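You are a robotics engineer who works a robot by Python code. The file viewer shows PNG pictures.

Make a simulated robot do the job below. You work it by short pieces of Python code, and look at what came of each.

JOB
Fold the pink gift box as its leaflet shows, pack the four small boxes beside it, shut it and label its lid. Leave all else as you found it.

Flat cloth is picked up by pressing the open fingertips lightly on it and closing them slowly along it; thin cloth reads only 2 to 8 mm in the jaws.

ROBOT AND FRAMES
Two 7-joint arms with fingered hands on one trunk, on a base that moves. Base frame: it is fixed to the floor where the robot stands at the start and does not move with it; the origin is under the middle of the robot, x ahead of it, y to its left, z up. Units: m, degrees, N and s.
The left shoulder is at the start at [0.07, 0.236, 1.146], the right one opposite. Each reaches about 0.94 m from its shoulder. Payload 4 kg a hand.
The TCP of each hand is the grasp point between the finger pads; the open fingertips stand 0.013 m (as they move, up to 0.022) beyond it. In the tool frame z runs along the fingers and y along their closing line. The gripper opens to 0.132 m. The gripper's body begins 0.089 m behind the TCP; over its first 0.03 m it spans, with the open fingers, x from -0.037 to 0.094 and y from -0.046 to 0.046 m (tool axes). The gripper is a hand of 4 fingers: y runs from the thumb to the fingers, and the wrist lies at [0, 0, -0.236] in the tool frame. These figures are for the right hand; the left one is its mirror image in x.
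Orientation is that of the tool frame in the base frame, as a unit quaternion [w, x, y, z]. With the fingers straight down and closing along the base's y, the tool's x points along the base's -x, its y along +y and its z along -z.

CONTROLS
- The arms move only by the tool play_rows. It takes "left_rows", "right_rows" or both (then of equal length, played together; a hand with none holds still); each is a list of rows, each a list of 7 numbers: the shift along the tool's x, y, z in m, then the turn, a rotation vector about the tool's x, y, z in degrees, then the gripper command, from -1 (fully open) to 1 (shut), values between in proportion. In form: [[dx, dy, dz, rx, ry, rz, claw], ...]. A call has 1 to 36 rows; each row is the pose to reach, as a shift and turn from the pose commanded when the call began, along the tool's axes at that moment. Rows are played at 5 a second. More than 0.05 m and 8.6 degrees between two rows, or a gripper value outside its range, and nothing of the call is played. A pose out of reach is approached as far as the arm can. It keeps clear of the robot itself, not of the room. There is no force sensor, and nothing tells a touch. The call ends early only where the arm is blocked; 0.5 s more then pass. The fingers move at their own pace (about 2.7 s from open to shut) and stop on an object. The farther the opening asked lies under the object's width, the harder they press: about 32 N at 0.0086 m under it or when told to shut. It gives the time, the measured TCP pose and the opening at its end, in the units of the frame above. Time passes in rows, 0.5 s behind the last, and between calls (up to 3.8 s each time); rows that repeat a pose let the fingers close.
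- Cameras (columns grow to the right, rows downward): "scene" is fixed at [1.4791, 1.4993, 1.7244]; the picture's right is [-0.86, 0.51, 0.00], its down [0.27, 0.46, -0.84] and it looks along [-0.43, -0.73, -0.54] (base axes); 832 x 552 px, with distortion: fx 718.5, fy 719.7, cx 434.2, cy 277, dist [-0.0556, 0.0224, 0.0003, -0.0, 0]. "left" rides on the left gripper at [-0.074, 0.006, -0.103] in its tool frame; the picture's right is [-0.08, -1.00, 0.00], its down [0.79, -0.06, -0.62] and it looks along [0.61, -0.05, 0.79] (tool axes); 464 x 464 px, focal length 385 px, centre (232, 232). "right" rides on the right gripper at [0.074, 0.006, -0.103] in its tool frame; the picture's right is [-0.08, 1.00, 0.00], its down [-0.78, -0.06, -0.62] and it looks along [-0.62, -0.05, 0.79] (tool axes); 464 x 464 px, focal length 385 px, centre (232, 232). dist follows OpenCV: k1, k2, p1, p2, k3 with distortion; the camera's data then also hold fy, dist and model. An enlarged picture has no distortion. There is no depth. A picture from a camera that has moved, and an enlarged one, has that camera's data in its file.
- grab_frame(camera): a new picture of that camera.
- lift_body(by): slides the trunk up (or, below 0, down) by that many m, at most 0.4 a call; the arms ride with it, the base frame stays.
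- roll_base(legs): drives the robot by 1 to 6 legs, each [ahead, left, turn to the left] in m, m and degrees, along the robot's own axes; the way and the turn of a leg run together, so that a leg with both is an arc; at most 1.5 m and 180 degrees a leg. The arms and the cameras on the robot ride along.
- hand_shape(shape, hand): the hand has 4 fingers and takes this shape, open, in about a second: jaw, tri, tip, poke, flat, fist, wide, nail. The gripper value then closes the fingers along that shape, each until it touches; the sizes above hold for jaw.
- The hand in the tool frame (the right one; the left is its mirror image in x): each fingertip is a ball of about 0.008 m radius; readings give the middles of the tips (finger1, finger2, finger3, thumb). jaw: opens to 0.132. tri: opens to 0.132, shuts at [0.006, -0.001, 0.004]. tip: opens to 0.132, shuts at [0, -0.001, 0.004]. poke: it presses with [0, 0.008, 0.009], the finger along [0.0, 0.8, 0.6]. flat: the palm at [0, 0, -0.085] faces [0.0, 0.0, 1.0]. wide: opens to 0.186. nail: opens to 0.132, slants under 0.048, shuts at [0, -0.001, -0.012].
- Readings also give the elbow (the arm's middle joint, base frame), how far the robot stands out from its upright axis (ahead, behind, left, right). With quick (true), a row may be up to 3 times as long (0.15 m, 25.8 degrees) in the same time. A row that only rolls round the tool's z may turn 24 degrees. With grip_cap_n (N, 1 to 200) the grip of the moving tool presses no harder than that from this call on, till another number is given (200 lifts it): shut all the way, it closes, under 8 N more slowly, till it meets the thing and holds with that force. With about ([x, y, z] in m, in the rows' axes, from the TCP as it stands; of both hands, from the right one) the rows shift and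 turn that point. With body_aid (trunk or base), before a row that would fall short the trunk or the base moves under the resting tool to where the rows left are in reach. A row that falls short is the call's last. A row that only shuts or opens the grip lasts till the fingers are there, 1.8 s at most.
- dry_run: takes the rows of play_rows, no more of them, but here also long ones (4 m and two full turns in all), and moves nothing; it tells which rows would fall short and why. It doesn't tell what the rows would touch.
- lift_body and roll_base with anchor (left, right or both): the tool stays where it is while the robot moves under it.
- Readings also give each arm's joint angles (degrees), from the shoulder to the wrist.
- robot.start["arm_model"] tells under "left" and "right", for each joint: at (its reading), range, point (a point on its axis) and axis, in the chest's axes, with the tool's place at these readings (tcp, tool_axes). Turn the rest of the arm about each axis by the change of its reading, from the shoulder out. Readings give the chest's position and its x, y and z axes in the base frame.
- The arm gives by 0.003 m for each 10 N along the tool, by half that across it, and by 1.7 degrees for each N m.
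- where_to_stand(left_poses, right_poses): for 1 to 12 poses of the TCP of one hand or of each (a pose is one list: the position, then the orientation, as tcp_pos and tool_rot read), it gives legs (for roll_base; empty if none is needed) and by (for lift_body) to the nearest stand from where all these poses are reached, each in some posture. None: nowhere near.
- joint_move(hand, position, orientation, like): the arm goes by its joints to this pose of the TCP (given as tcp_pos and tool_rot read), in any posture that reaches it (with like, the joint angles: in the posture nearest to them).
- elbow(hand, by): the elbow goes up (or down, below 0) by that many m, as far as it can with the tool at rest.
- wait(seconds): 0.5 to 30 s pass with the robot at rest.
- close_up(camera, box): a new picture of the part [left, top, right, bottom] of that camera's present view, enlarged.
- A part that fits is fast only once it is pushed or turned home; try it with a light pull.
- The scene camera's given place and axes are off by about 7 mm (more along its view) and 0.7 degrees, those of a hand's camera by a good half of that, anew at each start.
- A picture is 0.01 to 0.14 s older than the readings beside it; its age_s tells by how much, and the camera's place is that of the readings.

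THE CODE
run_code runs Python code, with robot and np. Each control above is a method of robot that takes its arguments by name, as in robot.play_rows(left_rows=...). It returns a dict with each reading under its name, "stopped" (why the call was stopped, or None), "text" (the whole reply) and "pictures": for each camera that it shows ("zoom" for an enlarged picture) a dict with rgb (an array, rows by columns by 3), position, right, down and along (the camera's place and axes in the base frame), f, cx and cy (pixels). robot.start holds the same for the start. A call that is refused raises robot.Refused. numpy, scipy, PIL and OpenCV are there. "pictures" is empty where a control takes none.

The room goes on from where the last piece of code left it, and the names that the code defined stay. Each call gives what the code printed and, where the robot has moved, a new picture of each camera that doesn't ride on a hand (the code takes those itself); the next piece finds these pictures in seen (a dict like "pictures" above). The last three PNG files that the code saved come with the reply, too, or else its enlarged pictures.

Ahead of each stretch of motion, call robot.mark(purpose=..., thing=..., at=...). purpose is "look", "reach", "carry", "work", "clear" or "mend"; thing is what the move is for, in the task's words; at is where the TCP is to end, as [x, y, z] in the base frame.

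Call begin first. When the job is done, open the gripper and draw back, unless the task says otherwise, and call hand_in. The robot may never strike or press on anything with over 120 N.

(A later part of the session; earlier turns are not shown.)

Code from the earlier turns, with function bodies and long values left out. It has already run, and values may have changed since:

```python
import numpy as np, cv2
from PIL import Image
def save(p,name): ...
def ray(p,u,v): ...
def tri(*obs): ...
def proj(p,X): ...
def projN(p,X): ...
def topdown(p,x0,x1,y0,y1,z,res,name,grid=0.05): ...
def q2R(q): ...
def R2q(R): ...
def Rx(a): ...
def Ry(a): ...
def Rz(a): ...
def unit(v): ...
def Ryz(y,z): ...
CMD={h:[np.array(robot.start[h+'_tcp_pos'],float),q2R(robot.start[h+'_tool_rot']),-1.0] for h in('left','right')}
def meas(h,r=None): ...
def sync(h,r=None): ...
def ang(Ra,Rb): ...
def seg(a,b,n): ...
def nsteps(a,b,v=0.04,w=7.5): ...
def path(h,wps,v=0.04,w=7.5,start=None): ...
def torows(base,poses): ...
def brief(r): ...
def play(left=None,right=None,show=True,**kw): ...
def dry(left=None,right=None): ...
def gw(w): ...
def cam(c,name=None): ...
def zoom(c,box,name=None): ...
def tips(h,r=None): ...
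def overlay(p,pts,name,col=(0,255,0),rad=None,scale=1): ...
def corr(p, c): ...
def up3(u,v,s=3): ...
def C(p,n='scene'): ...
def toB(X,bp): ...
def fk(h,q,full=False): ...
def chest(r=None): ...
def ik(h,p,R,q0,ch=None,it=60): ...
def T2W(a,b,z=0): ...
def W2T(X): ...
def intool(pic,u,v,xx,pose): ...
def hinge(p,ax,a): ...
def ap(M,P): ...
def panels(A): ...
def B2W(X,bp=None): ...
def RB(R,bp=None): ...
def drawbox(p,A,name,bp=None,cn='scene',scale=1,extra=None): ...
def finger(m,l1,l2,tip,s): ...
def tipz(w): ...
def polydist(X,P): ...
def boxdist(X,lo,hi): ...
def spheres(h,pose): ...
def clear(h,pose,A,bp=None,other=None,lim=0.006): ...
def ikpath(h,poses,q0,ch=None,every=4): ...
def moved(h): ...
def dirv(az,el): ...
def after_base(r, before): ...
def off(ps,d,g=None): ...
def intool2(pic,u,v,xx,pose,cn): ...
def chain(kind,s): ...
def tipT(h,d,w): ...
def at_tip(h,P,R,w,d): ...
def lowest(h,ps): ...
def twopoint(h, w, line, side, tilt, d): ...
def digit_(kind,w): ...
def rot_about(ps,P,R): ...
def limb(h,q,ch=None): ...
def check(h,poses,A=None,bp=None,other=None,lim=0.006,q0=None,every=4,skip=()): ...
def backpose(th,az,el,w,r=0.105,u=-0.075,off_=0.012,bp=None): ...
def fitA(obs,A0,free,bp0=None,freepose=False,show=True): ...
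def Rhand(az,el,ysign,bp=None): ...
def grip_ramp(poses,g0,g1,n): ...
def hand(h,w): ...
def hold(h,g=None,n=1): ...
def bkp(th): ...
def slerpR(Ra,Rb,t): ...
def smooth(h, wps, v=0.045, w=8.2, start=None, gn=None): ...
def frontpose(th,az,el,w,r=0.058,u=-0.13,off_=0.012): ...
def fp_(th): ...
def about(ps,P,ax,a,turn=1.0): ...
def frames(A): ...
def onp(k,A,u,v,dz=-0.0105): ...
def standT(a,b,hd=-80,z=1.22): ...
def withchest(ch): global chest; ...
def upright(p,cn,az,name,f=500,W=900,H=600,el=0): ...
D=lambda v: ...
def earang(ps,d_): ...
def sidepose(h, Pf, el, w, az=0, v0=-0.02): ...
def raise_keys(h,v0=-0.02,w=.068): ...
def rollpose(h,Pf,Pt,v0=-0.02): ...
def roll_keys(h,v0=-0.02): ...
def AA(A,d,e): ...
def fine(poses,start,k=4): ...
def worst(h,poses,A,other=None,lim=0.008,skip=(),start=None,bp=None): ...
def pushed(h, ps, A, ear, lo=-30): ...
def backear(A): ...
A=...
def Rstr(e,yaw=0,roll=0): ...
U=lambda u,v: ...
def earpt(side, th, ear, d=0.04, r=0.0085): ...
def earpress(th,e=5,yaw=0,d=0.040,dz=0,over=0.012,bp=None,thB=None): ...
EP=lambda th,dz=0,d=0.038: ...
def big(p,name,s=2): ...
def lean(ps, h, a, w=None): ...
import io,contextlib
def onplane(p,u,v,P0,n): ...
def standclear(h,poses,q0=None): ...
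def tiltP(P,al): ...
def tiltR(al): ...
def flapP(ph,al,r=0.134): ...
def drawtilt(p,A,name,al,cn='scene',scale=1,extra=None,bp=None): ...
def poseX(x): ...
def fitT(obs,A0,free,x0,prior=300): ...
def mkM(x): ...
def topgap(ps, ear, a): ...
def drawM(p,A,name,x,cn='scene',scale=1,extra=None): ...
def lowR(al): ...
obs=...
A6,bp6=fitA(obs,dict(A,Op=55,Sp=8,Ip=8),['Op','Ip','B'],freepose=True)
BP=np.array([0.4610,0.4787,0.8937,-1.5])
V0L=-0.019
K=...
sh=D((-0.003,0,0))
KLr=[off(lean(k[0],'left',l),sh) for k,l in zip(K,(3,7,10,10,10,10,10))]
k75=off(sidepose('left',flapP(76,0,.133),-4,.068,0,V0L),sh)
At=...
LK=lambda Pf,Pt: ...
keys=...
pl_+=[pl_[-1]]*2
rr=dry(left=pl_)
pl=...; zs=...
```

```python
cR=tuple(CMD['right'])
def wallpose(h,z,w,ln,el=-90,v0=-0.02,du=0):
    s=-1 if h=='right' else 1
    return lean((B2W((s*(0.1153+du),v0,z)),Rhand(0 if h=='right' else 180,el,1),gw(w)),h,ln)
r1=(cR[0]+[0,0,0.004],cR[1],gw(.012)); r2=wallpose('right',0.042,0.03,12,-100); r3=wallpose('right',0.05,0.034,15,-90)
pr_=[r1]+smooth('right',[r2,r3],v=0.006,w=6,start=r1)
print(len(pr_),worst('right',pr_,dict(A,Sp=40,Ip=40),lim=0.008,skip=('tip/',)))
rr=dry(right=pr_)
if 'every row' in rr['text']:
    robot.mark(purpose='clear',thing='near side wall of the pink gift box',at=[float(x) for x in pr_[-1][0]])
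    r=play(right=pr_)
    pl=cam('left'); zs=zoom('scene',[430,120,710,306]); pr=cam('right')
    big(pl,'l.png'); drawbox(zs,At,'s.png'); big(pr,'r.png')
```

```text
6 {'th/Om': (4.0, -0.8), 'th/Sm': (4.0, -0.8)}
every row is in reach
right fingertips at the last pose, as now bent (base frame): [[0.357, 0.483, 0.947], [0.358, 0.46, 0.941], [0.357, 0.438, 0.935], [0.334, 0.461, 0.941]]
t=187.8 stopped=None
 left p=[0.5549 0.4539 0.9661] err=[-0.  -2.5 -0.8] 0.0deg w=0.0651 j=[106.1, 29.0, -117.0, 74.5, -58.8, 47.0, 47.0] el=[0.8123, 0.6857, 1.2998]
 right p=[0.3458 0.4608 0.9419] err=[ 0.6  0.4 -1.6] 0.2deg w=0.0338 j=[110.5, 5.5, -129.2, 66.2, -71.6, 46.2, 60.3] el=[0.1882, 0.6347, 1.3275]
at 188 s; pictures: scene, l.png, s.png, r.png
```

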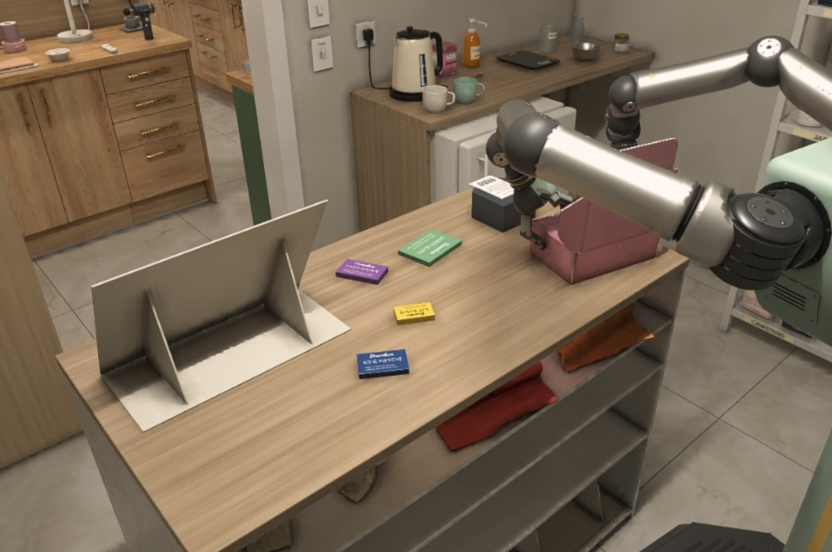

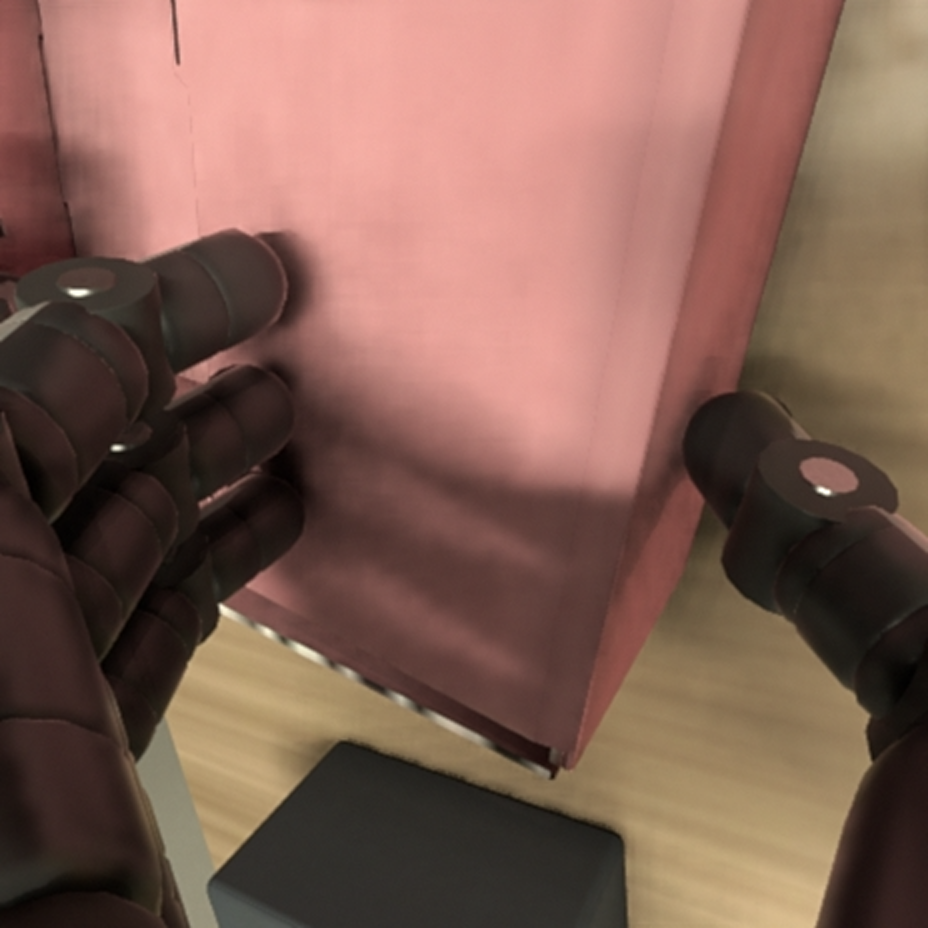

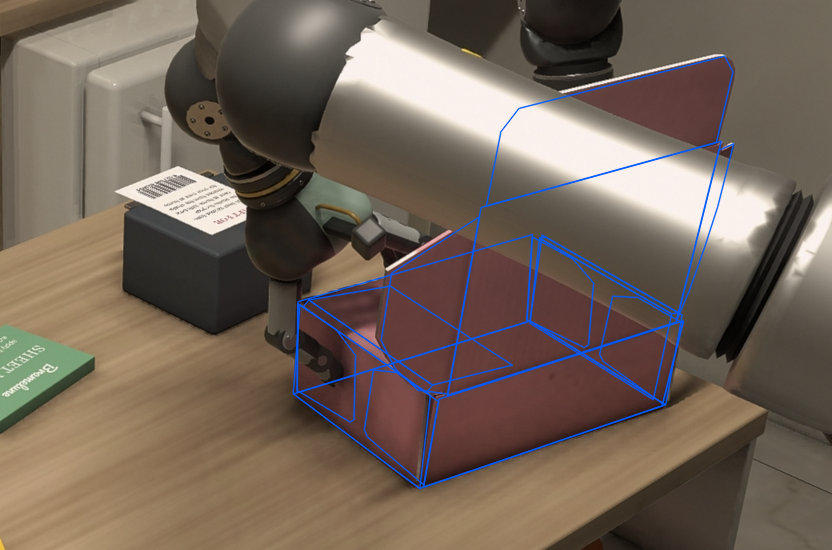

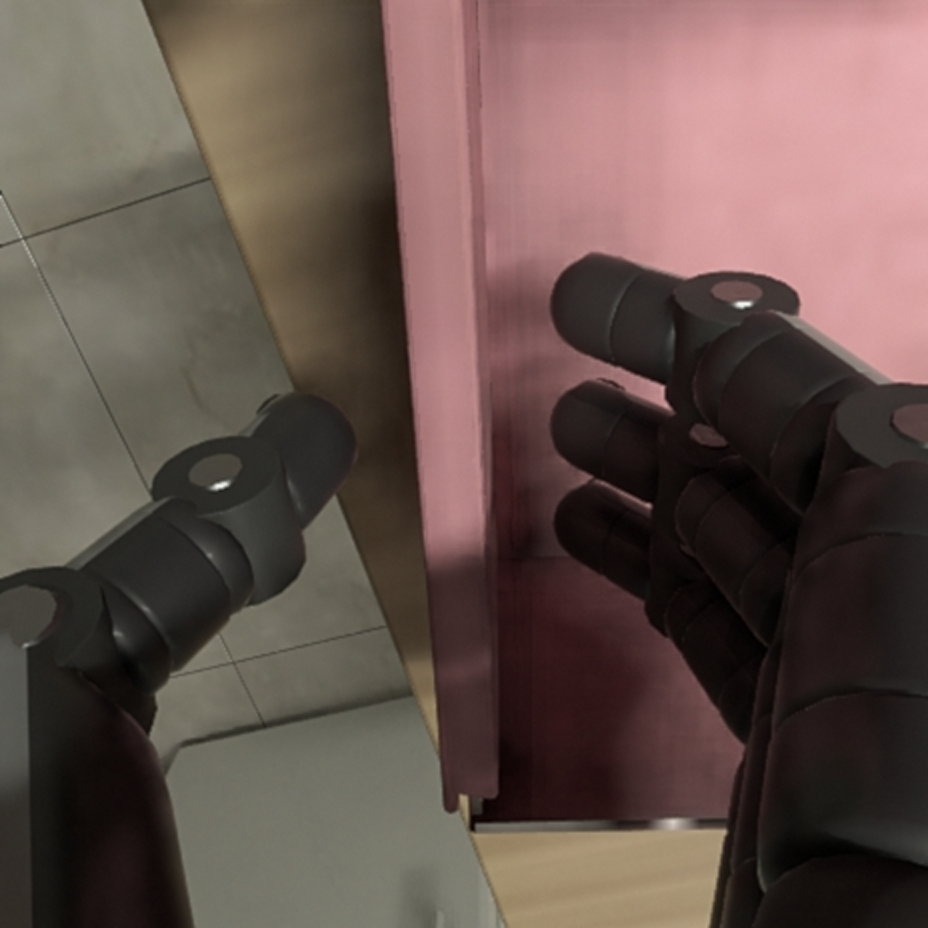

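```python
pl_=smooth('left',keys[:3],v=0.006,w=4); pl_+=smooth('left',keys[3:],v=0.003,w=2,start=pl_[-1]); pl_+=[pl_[-1]]*2
rr=dry(left=pl_)
if 'every row' in rr['text']:
    robot.mark(purpose='work',thing='far inner wall of the pink gift box',at=[float(x) for x in pl_[-1][0]])
    r=play(left=pl_); print(r['left_fingertips'])
    pl=cam('left'); zs=zoom('scene',[480,170,700,316])
    big(pl,'l.png'); save(zs,'s.png')
    print(np.round([toB(t,BP) for t in tips('left')],4))
```

```text
every row is in reach
left fingertips at the last pose, as now bent (base frame): [[0.535, 0.48, 0.94], [0.534, 0.457, 0.937], [0.534, 0.435, 0.932], [0.616, 0.455, 0.925]]
t=192.0 stopped=None
 left p=[0.5755 0.4547 0.9364] err=[ 0.9 -1.2  0.9] 0.1deg w=0.0210 j=[110.2, 17.4, -126.0, 73.1, -65.7, 40.0, 50.9] el=[0.7482, 0.6678, 1.3252]
 right p=[0.3458 0.4607 0.9418] err=[ 0.6  0.3 -1.7] 0.3deg w=0.0338 j=[110.6, 5.4, -129.3, 66.2, -71.7, 46.4, 60.2] el=[0.1885, 0.6334, 1.3271]
[[-0.0236, 0.0155, 0.0042], [-0.0002, 0.0169, 0.004], [0.023, 0.0173, 0.0054], [0.0004, -0.0168, 0.0021]]
[[ 0.0998  0.003   0.0451]
 [ 0.0978 -0.0201  0.0415]
 [ 0.0966 -0.0427  0.0362]
 [ 0.1314 -0.021   0.038 ]]
at 192 s; pictures: scene, l.png, s.png
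```

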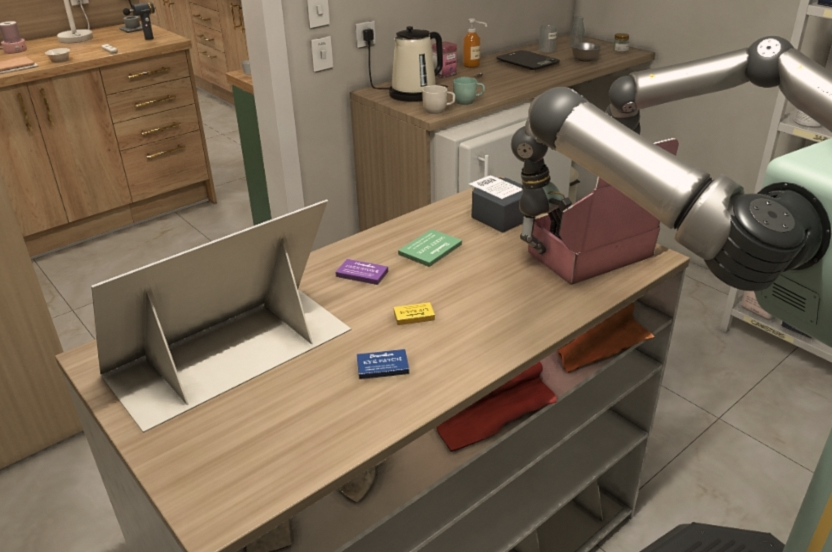

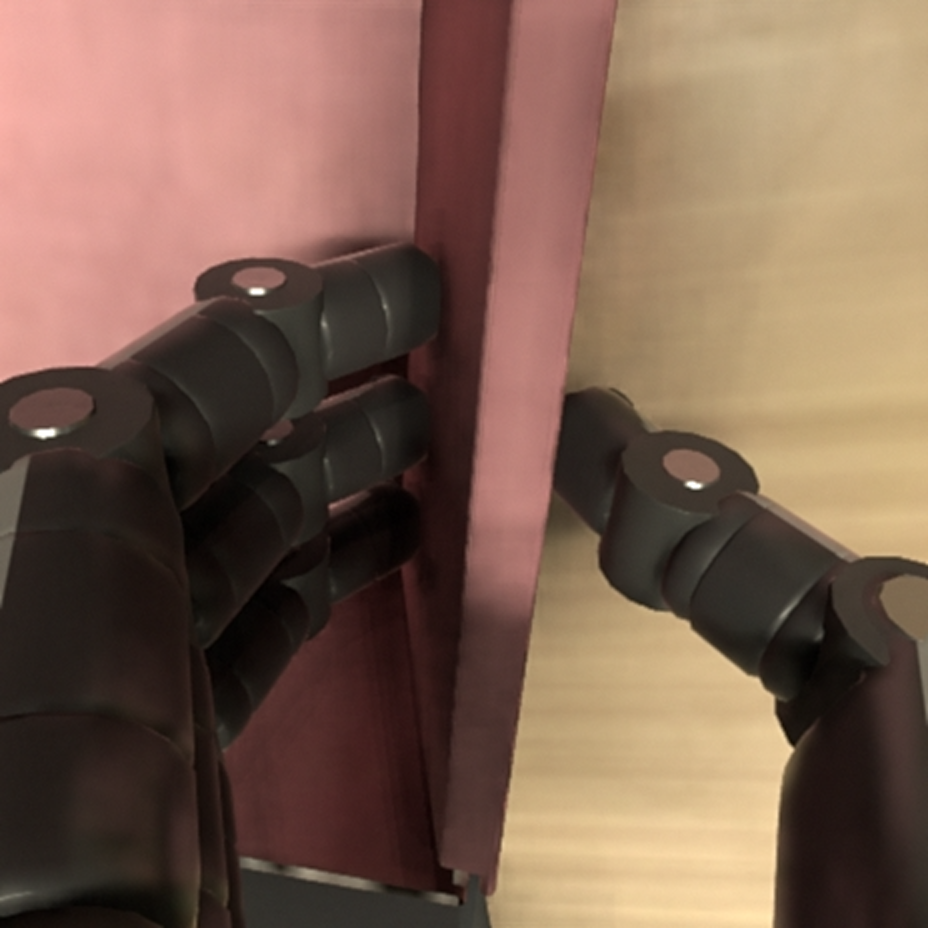

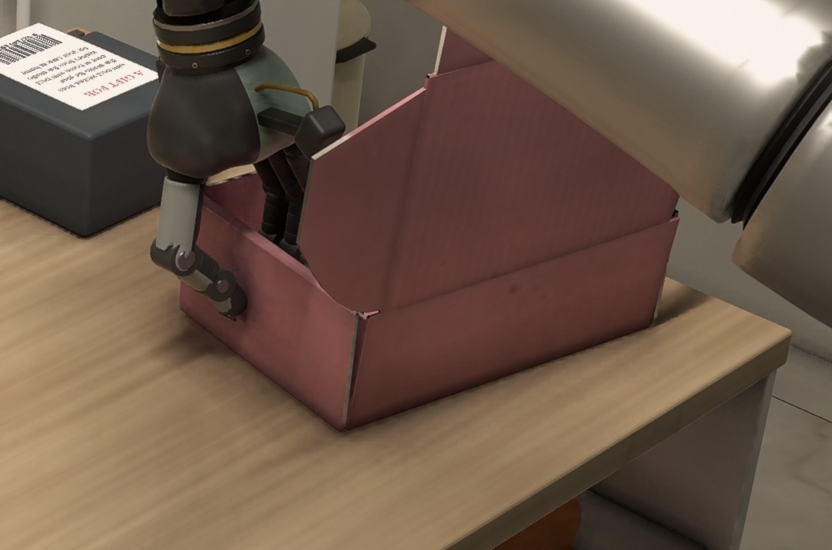

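```python
cL=tuple(CMD['left']); th=toB(tips('left')[3],BP)
pl_=[about(cL,th,(0,1,0),a) for a in (2,4,6)]; pl_+=[pl_[-1]]*2
print('finger shift',np.round(toB(pl_[-1][0]+pl_[-1][1]@tipT('left','f',.018),BP)-toB(cL[0]+cL[1]@tipT('left','f',.018),BP),4))
robot.mark(purpose='work',thing='far inner wall of the pink gift box',at=[float(x) for x in pl_[-1][0]])
r=play(left=pl_); print(r['left_fingertips'])
print(np.round([toB(t,BP) for t in tips('left')],4))
pl=cam('left'); big(pl,'l.png')
```

```text
finger shift [ 0.0003 -0.      0.0036]
t=193.6 stopped=None
 left p=[0.576  0.4565 0.9374] err=[0.9 0.7 0.2] 0.3deg w=0.0156 j=[109.1, 21.3, -124.2, 73.9, -63.5, 41.4, 49.4] el=[0.7701, 0.674, 1.3148]
 right p=[0.3458 0.4606 0.9417] err=[ 0.6  0.2 -1.8] 0.3deg w=0.0338 j=[110.6, 5.4, -129.3, 66.2, -71.7, 46.4, 60.2] el=[0.1885, 0.6334, 1.3271]
[[-0.0235, 0.013, 0.0038], [0.0004, 0.0125, 0.0041], [0.0232, 0.0113, 0.0045], [-0.0002, -0.0133, 0.0017]]
[[ 0.103   0.0046  0.0474]
 [ 0.1024 -0.0189  0.0429]
 [ 0.1026 -0.0413  0.0383]
 [ 0.128  -0.0186  0.0388]]
at 194 s; pictures: scene, l.png
```

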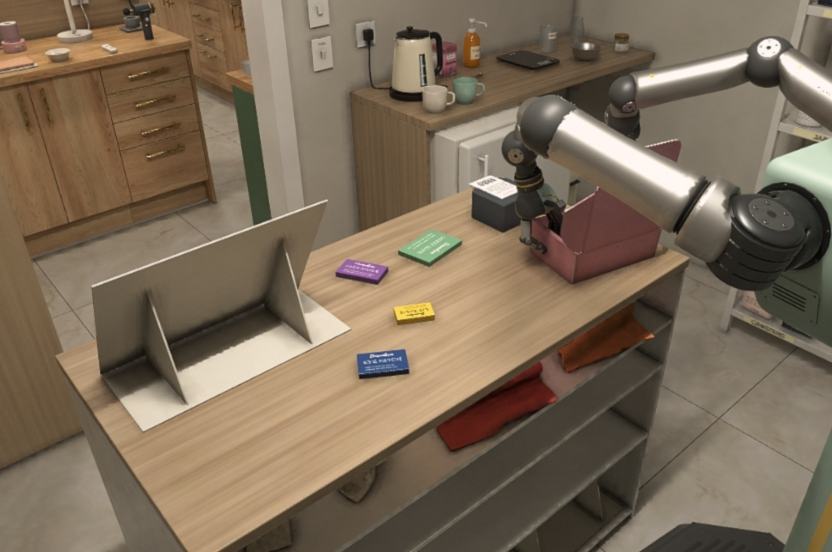

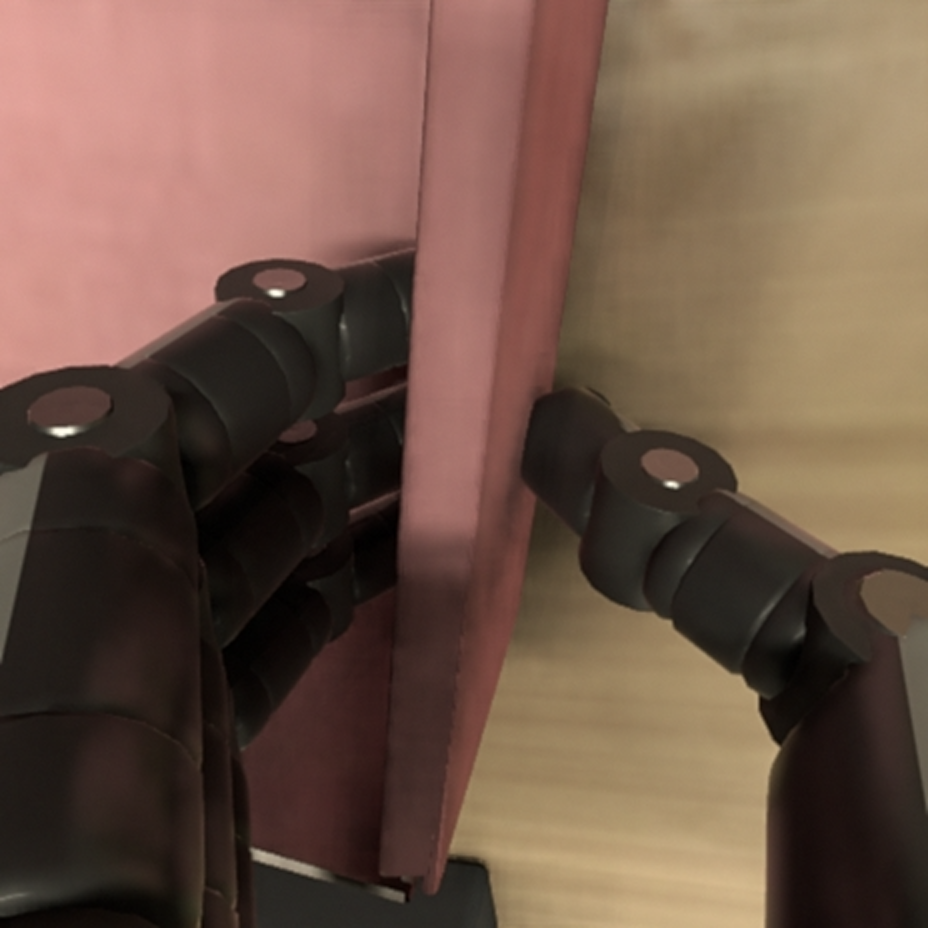

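```python
def toppress(h,dz,el=-58,ln=22,v=-0.04,w=.03,u=0.1135):
    s=-1 if h=='right' else 1
    R=lean((np.zeros(3),Rhand(0 if h=='right' else 180,el,1),0),h,ln)[1]
    return at_tip(h,B2W((s*u,v,0.0865+dz)),R,w,'f3')
A.update(Sp=70,Ip=108,Sm=84,Im=96)
cR=tuple(CMD['right'])
u1=wallpose('right',0.092,0.034,20,-82,-0.022,0.004); u2=toppress('right',0.012)
pr_=smooth('right',[u1,u2],v=0.014,w=6); pr_+=[toppress('right',d) for d in (0.005,0,-.003,-.006)]
print(len(pr_),worst('right',pr_,A,other=tuple(CMD['left']),lim=0.012))
print('far tabs in right cam:',[np.round(Rz(0)@(pr_[-1][1].T@(B2W((0.11,v,0))-pr_[-1][0])),3) for v in(-.04,.04)])
def camat(h,ps):
    p=cam(h); p0,R0=meas(h); Rr=ps[1]@R0.T
    return dict(position=ps[0]+Rr@(np.array(p['position'])-p0),right=Rr@p['right'],down=Rr@p['down'],along=Rr@p['along'],f=p['f'],cx=p['cx'],cy=p['cy'])
pc_=camat('right',pr_[-1]); print([np.round(proj(pc_,B2W((0.11,v,0)))) for v in(-.04,.04)])
dry(right=pr_)
```

```text
12 {'f3tip/Sm': (-6.0, 11.0), 'f3tip/Im': (-6.0, 11.0), 'f3tip/Om': (-2.0, 10.5), 'f3tip/Fm': (-2.0, 10.8), 'f2tip/Om': (2.0, 11.0), 'f2tip/Sm': (2.0, 11.0), 'f2tip/Im': (3.0, 11.0), 'f1tip/Om': (10.0, 10.8), 'f1tip/Sm': (10.0, 10.8), 'f2tip/Fm': (11.0, 10.8), 'f3/Sm': (12.0, 11.0), 'f1tip/Im': (12.0, 11.0), 'f3/Im': (12.0, 11.0)}
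far tabs in right cam: [array([-0.093,  0.17 ,  0.178]), array([-0.019,  0.17 ,  0.208])]
[array([448., 167.]), array([457.,  63.])]
every row is in reach
right fingertips at the last pose, as now bent (base frame): [[0.341, 0.484, 0.99], [0.345, 0.463, 0.983], [0.349, 0.441, 0.975], [0.3, 0.463, 0.956]]
at 194 s; pictures: scene
```

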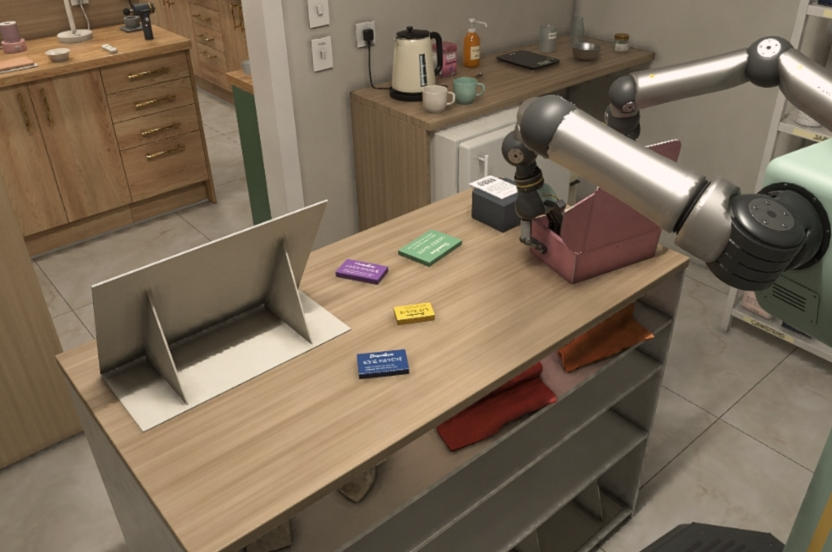

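```python
zs=zoom('scene',[500,130,720,300]); drawbox(zs,A,'s.png'); pr=cam('right'); drawbox(pr,A,'r.png',cn='right',scale=2,extra=tips('right'))
pc_=camat('right',toppress('right',0,el=-48)); print([np.round(proj(pc_,B2W((0.11,v,0)))) for v in(-.04,.04)],clear('right',toppress('right',0,el=-48),A,lim=0.012))
```

```text
[array([389., 167.]), array([392.,  71.])] ['f3tip/Fm 3', 'f2tip/Om 7', 'f3tip/Om 2', 'f2tip/Sm 7', 'f3tip/Sm 0', 'f2tip/Im 8', 'f3tip/Im 0']
at 194 s; pictures: s.png, r.png
```

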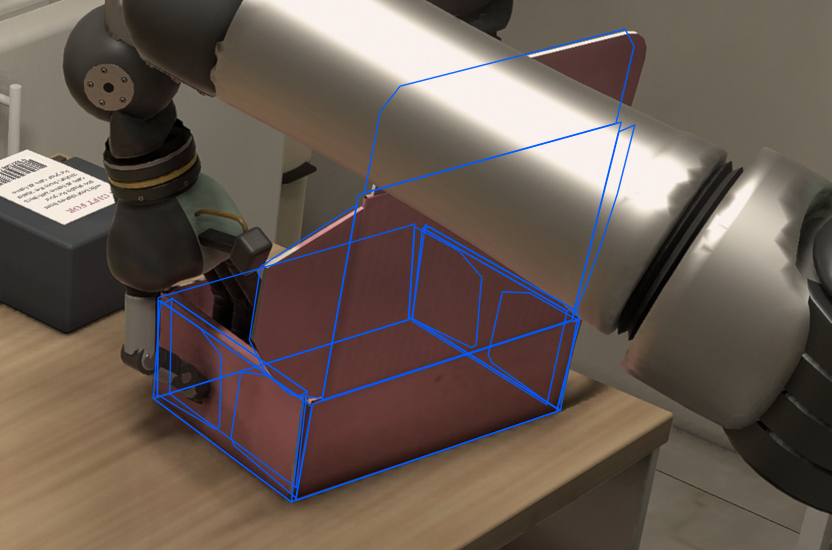

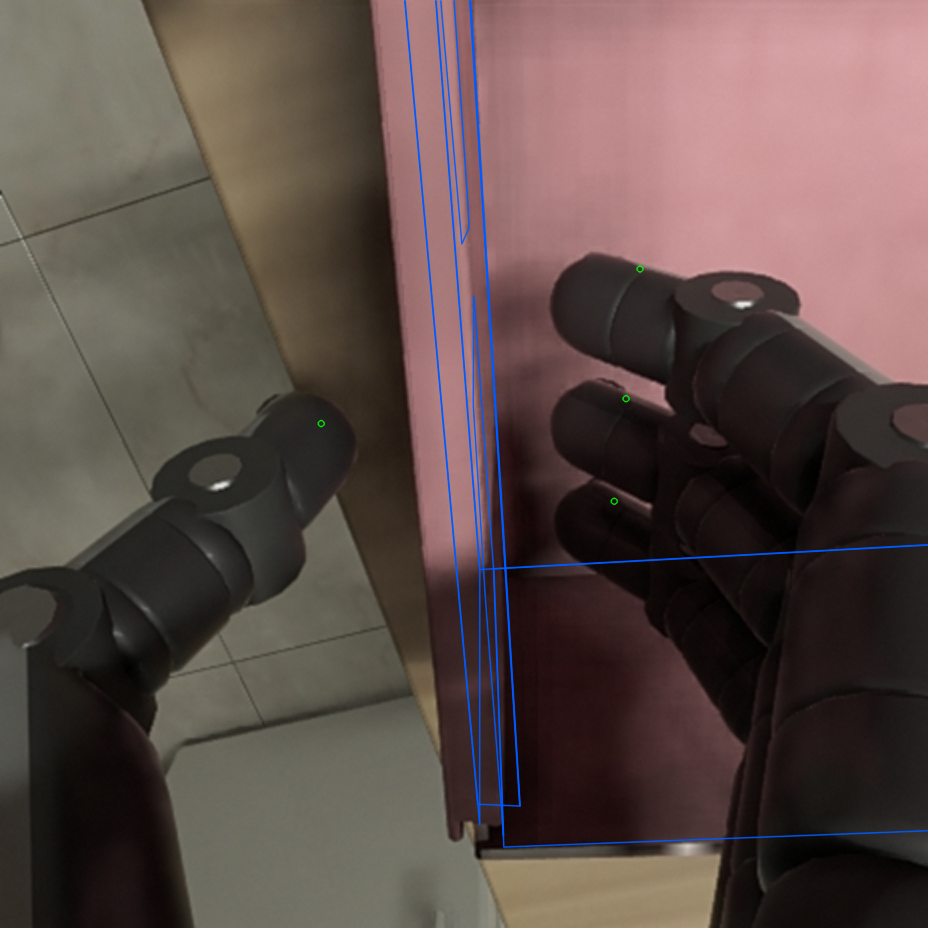

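```python
u2=toppress('right',0.012,el=-48)
pr_=smooth('right',[u1,u2],v=0.014,w=7); pr_+=[toppress('right',d,el=-48) for d in (0.005,0,-.004,-.008)]
print(len(pr_),worst('right',pr_,A,other=tuple(CMD['left']),lim=0.012,skip=('tip/',)))
rr=dry(right=pr_)
if 'every row' in rr['text']:
    robot.mark(purpose='work',thing='top of the near side wall',at=[float(x) for x in pr_[-1][0]])
    r=play(right=pr_); print(r['right_fingertips']); print(np.round([toB(t,BP) for t in tips('right')],4))
    pr=cam('right'); big(pr,'r.png'); z4=zoom('right',[330,30,464,200]); big(z4,'r3.png')
```

```text
12 {'f3/Sm': (10.0, 11.0), 'f3/Im': (10.0, 11.0), 'f3/Om': (11.0, 11.0)}
every row is in reach
right fingertips at the last pose, as now bent (base frame): [[0.338, 0.484, 0.986], [0.343, 0.463, 0.98], [0.349, 0.441, 0.974], [0.304, 0.463, 0.946]]
t=196.5 stopped=None
 left p=[0.5759 0.4566 0.9376] err=[0.8 0.8 0.4] 0.3deg w=0.0137 j=[108.9, 21.5, -124.1, 73.9, -63.2, 41.0, 49.5] el=[0.7719, 0.6723, 1.3176]
 right p=[0.3179 0.4616 0.9689] err=[-3.2 -0.2  2.2] 0.6deg w=0.0295 j=[101.8, 31.8, -117.4, 69.5, -56.3, 61.5, 44.7] el=[0.0354, 0.65, 1.2747]
[[0.0232, 0.0224, 0.0058], [0.0, 0.0223, 0.0051], [-0.0229, 0.0256, 0.0056], [0.0, -0.0246, 0.0037]]
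[[-0.1283  0.003   0.0925]
 [-0.1229 -0.0188  0.0867]
 [-0.1144 -0.0399  0.0824]
 [-0.1585 -0.0196  0.0561]]
at 197 s; pictures: scene, r.png, r3.png
```

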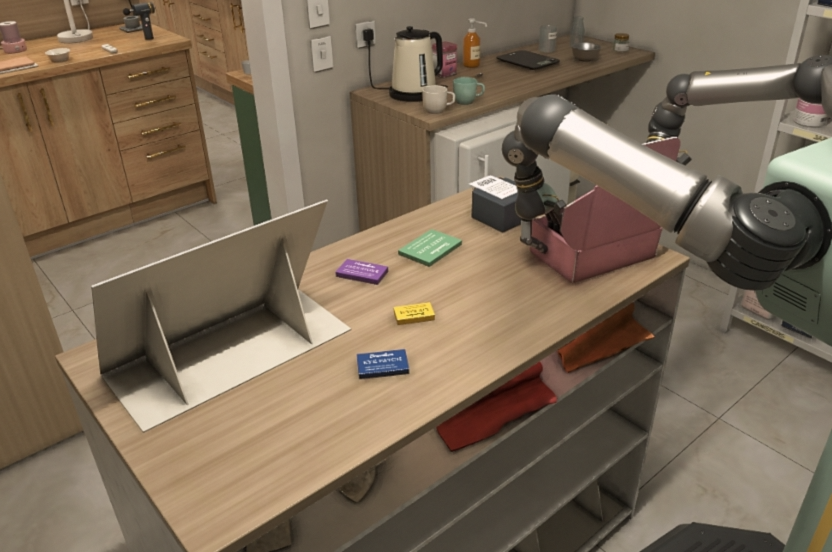

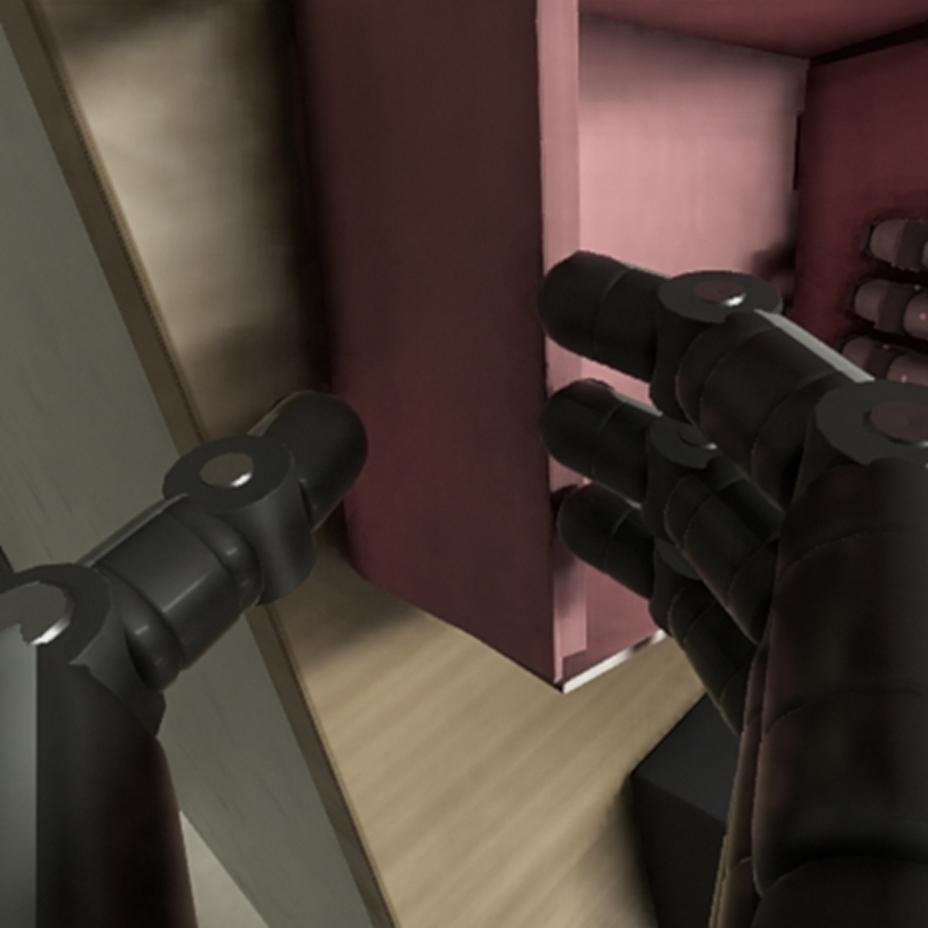

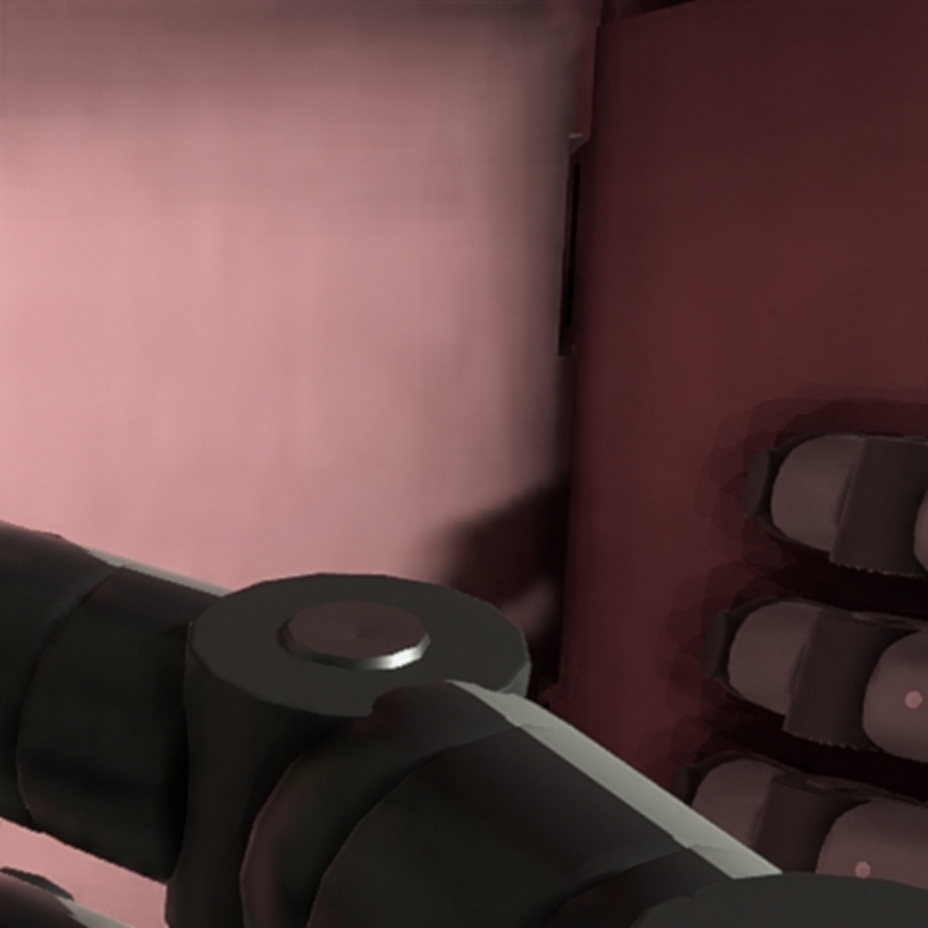

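```python
cL=tuple(CMD['left']); th=toB(tips('left')[3],BP)
pl_=[off(about(cL,th,(0,1,0),-a),(0,0,dz)) for a,dz in ((1,-.002),(3.5,-.003),(6.5,-.004),(9.5,-.005),(12,-.006),(12,-.008))]; pl_+=[pl_[-1]]
rr=dry(left=pl_)
if 'every row' in rr['text']:
    robot.mark(purpose='work',thing='tabs of the far inner wall',at=[float(x) for x in pl_[-1][0]])
    r=play(left=pl_); print(r['left_fingertips']); print(np.round([toB(t,BP) for t in tips('left')],4))
    pl=cam('left'); big(pl,'l.png'); z4=zoom('right',[360,20,440,110]); im=np.asarray(z4['rgb']).astype(float); Image.fromarray(cv2.resize((255*(im/255)**.6).astype('uint8'),None,fx=2,fy=2,interpolation=cv2.INTER_CUBIC)).save('r3.png')
```

```text
every row is in reach
left fingertips at the last pose, as now bent (base frame): [[0.565, 0.479, 0.927], [0.565, 0.456, 0.923], [0.564, 0.434, 0.919], [0.586, 0.455, 0.925]]
t=198.3 stopped=None
 left p=[0.5759 0.4568 0.9313] err=[1.4 0.9 4.5] 0.3deg w=0.0124 j=[110.0, 12.9, -127.5, 71.2, -68.7, 38.3, 51.9] el=[0.7208, 0.6587, 1.3256]
 right p=[0.3193 0.4608 0.9706] err=[-1.8 -1.   3.9] 0.8deg w=0.0287 j=[101.7, 31.7, -117.4, 69.3, -56.2, 61.6, 44.6] el=[0.037, 0.6521, 1.2742]
[[-0.0234, 0.0102, 0.003], [-0.0003, 0.0098, 0.0031], [0.023, 0.01, 0.0028], [0.0001, -0.012, 0.0023]]
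[[ 0.1052  0.0046  0.0392]
 [ 0.1055 -0.0181  0.0351]
 [ 0.1052 -0.0411  0.0314]
 [ 0.1273 -0.0185  0.0347]]
at 198 s; pictures: scene, l.png, r3.png
```

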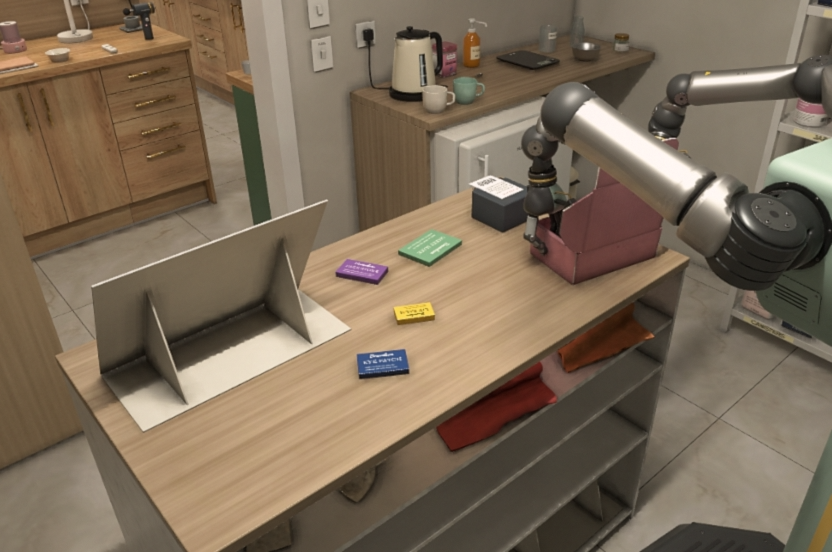

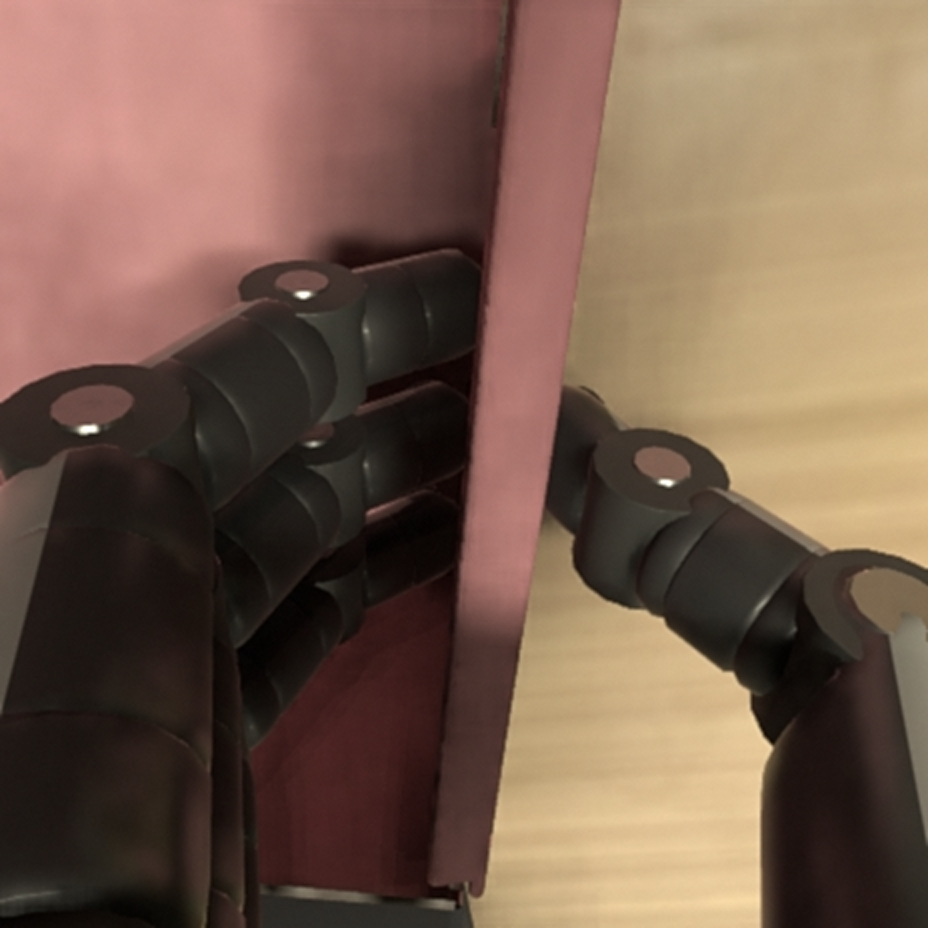

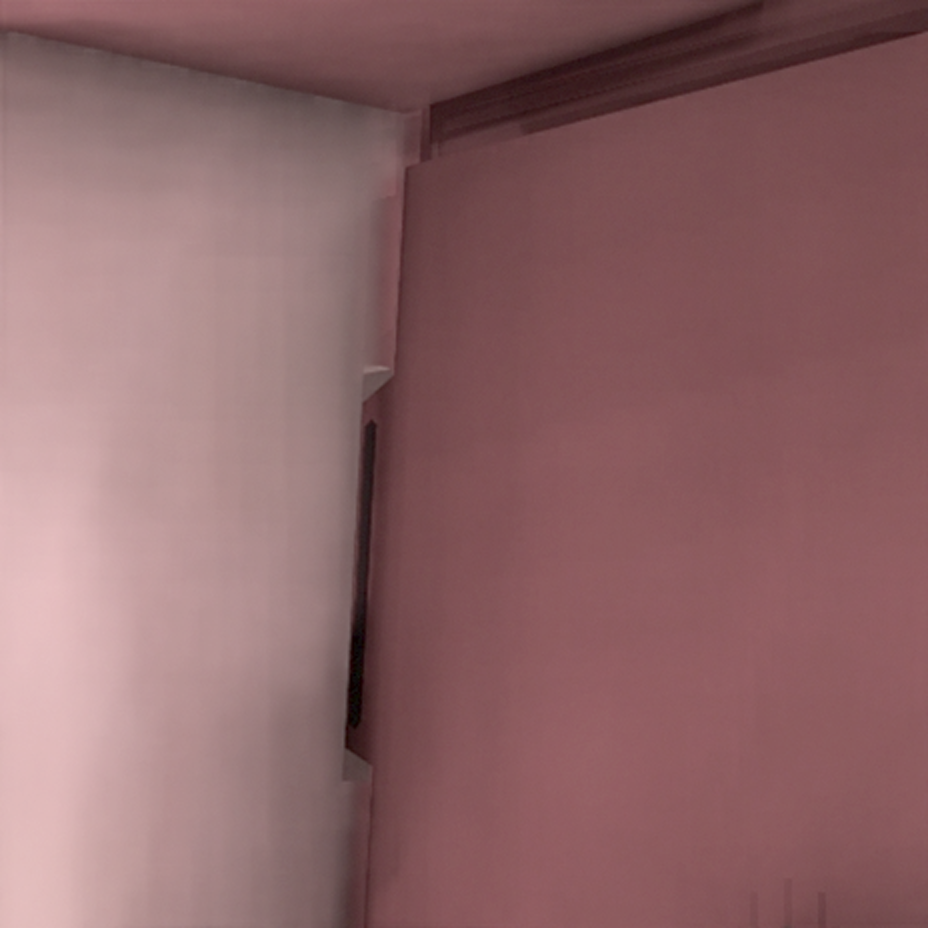

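```python
cL=tuple(CMD['left']); pm=meas('left')[0]
a_=[off(cL,(0,0,-.002)),off(cL,(0,0,-.004)),off(cL,(0,0,-.004))]
b_=[off(cL,(0,0,0.001),gw(.014)),off(cL,(0,0,0.005),gw(.026)),off(cL,(0,0,0.012),gw(.034))]
robot.mark(purpose='work',thing='tabs of the far inner wall',at=[float(x) for x in a_[-1][0]])
r=play(left=a_+b_)
def bright(p,name,g=.6,s=2): im=np.asarray(p['rgb']).astype(float); Image.fromarray(cv2.resize((255*(im/255)**g).astype('uint8'),None,fx=s,fy=s,interpolation=cv2.INTER_CUBIC)).save(name)
pl=cam('left'); drawbox(pl,A,'l.png',cn='left',scale=2,extra=tips('left')); z4=zoom('right',[360,20,440,110]); bright(z4,'r3.png')
```

```text
t=200.6 stopped=None
 left p=[0.5747 0.4563 0.9394] err=[0.2 0.4 0.6] 0.3deg w=0.0349 j=[110.8, 13.0, -127.2, 71.3, -69.6, 38.8, 51.5] el=[0.7198, 0.6629, 1.3277]
 right p=[0.3191 0.4604 0.9708] err=[-2.  -1.4  4.1] 0.8deg w=0.0290 j=[101.8, 31.8, -117.3, 69.5, -56.2, 61.5, 44.6] el=[0.037, 0.6521, 1.2742]
at 201 s; pictures: scene, l.png, r3.png
```

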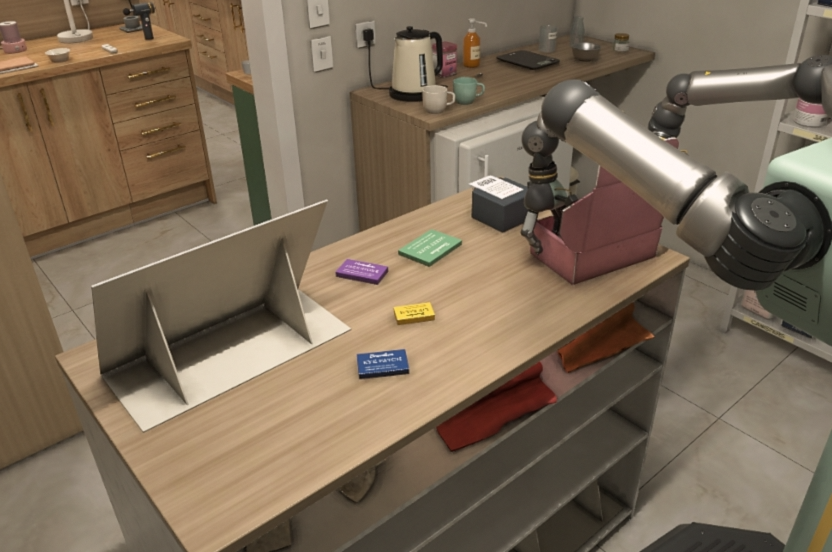

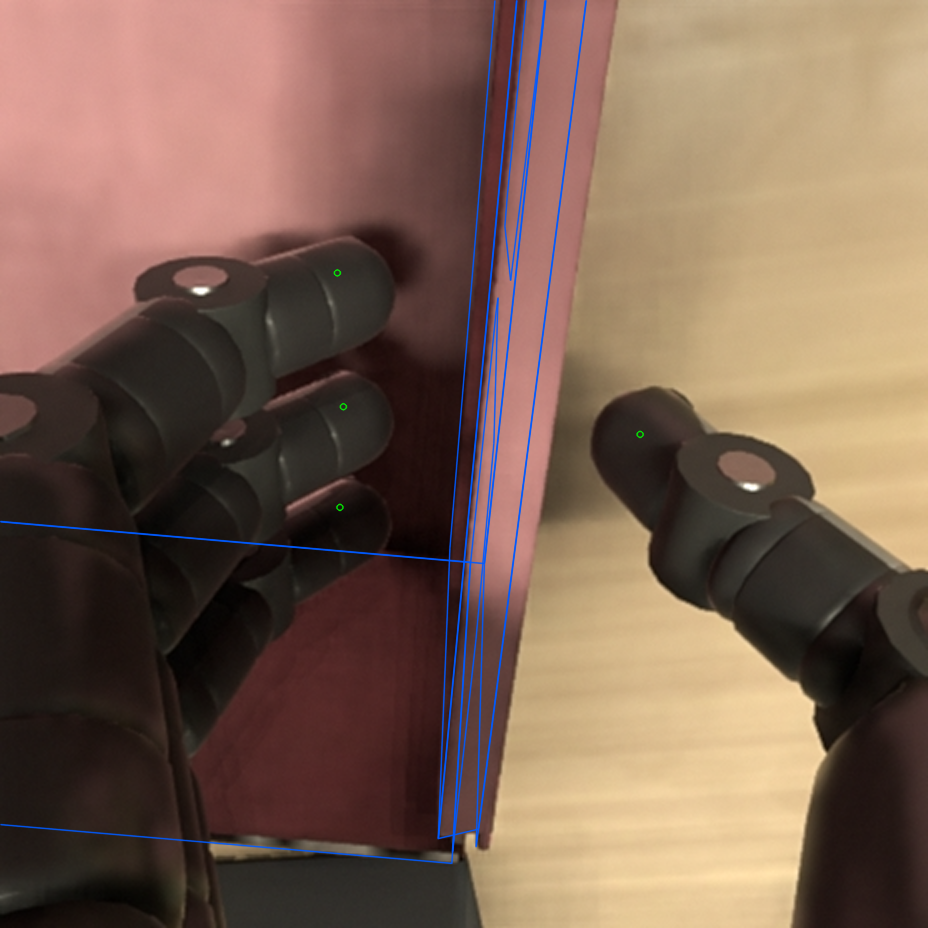

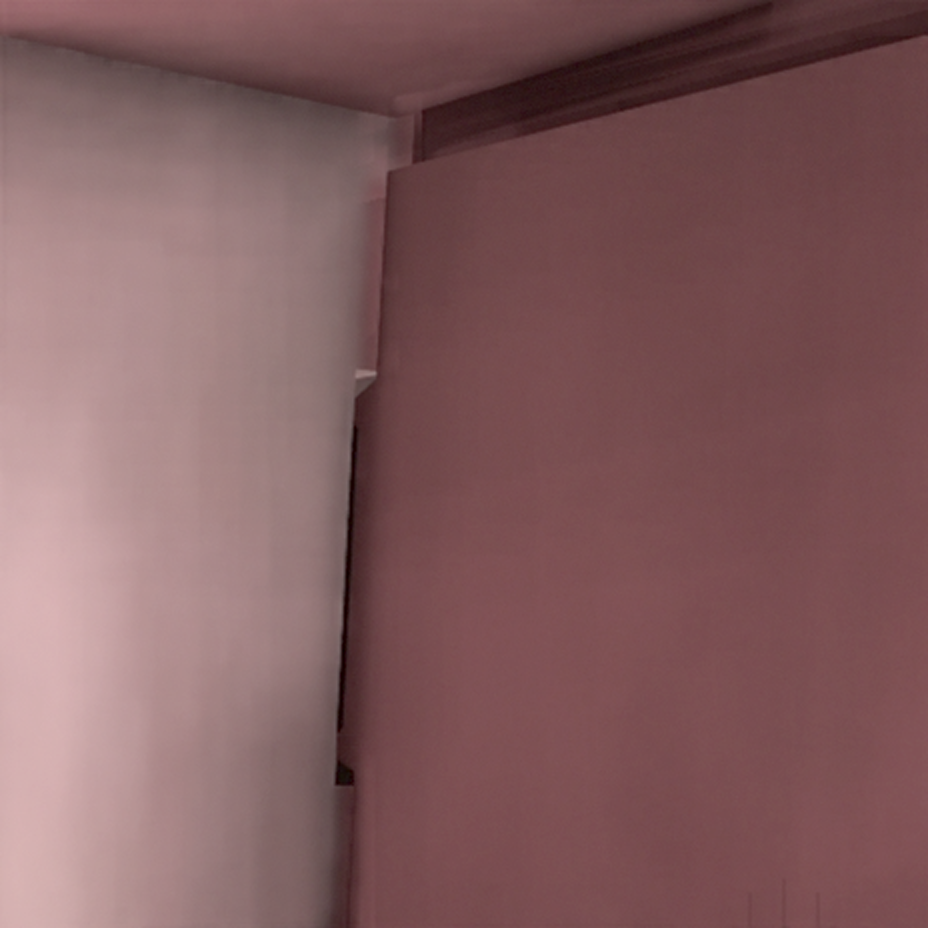

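```python
A.update(Sp=84,Ip=96)
TP=lambda d:toppress('left',d,el=-52,ln=14,v=-0.04,u=0.113)
u1=wallpose('left',0.092,0.034,12,-82,-0.022,0.004)
pl_=smooth('left',[u1,TP(0.012)],v=0.014,w=7); pl_+=[TP(d) for d in (0.005,0,-.004,-.008,-.011)]
print(len(pl_),worst('left',pl_,A,other=tuple(CMD['right']),lim=0.012,skip=('tip/',)))
rr=dry(left=pl_)
if 'every row' in rr['text']:
    robot.mark(purpose='work',thing='top of the far side wall',at=[float(x) for x in pl_[-1][0]])
    r=play(left=pl_); print(r['left_fingertips']); print(np.round([toB(t,BP) for t in tips('left')],4))
    pl=cam('left'); big(pl,'l.png'); z4=zoom('right',[360,20,440,110]); bright(z4,'r3.png')
    u,v=proj(C(pl,'left'),B2W((-0.11,0.04,0))); print(u,v); z5=zoom('left',[max(0,u-40),max(0,v-45),max(0,u-40)+80,max(0,v-45)+90]); bright(z5,'l3.png')
```

```text
13 {'f3/Sp': (7.0, 12.0), 'f3/Ip': (7.0, 12.0), 'f3/Op': (9.0, 11.8), 'f3/Fp': (11.0, 12.0), 'f2/Sp': (12.0, 12.0)}
every row is in reach
left fingertips at the last pose, as now bent (base frame): [[0.581, 0.48, 0.978], [0.577, 0.458, 0.974], [0.573, 0.436, 0.969], [0.618, 0.456, 0.945]]
t=203.7 stopped=None
 left p=[0.601  0.4555 0.9688] err=[ 3.  -0.7  5.6] 1.2deg w=0.0310 j=[104.4, 30.6, -121.9, 65.5, -59.2, 60.7, 34.7] el=[0.8196, 0.6903, 1.2887]
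 right p=[0.3193 0.4606 0.9711] err=[-1.8 -1.2  4.4] 0.8deg w=0.0285 j=[101.6, 31.6, -117.4, 69.1, -56.1, 61.5, 44.6] el=[0.0385, 0.6546, 1.2767]
[[-0.0231, 0.0219, 0.0052], [0.0002, 0.0235, 0.0048], [0.0229, 0.0277, 0.0042], [-0.0001, -0.0253, 0.0042]]
[[ 0.1239  0.0043  0.089 ]
 [ 0.1193 -0.0184  0.0862]
 [ 0.113  -0.0406  0.0853]
 [ 0.1577 -0.0187  0.056 ]]
38.943870904057434 21.908652759097095
at 204 s; pictures: scene, l.png, r3.png, l3.png
```

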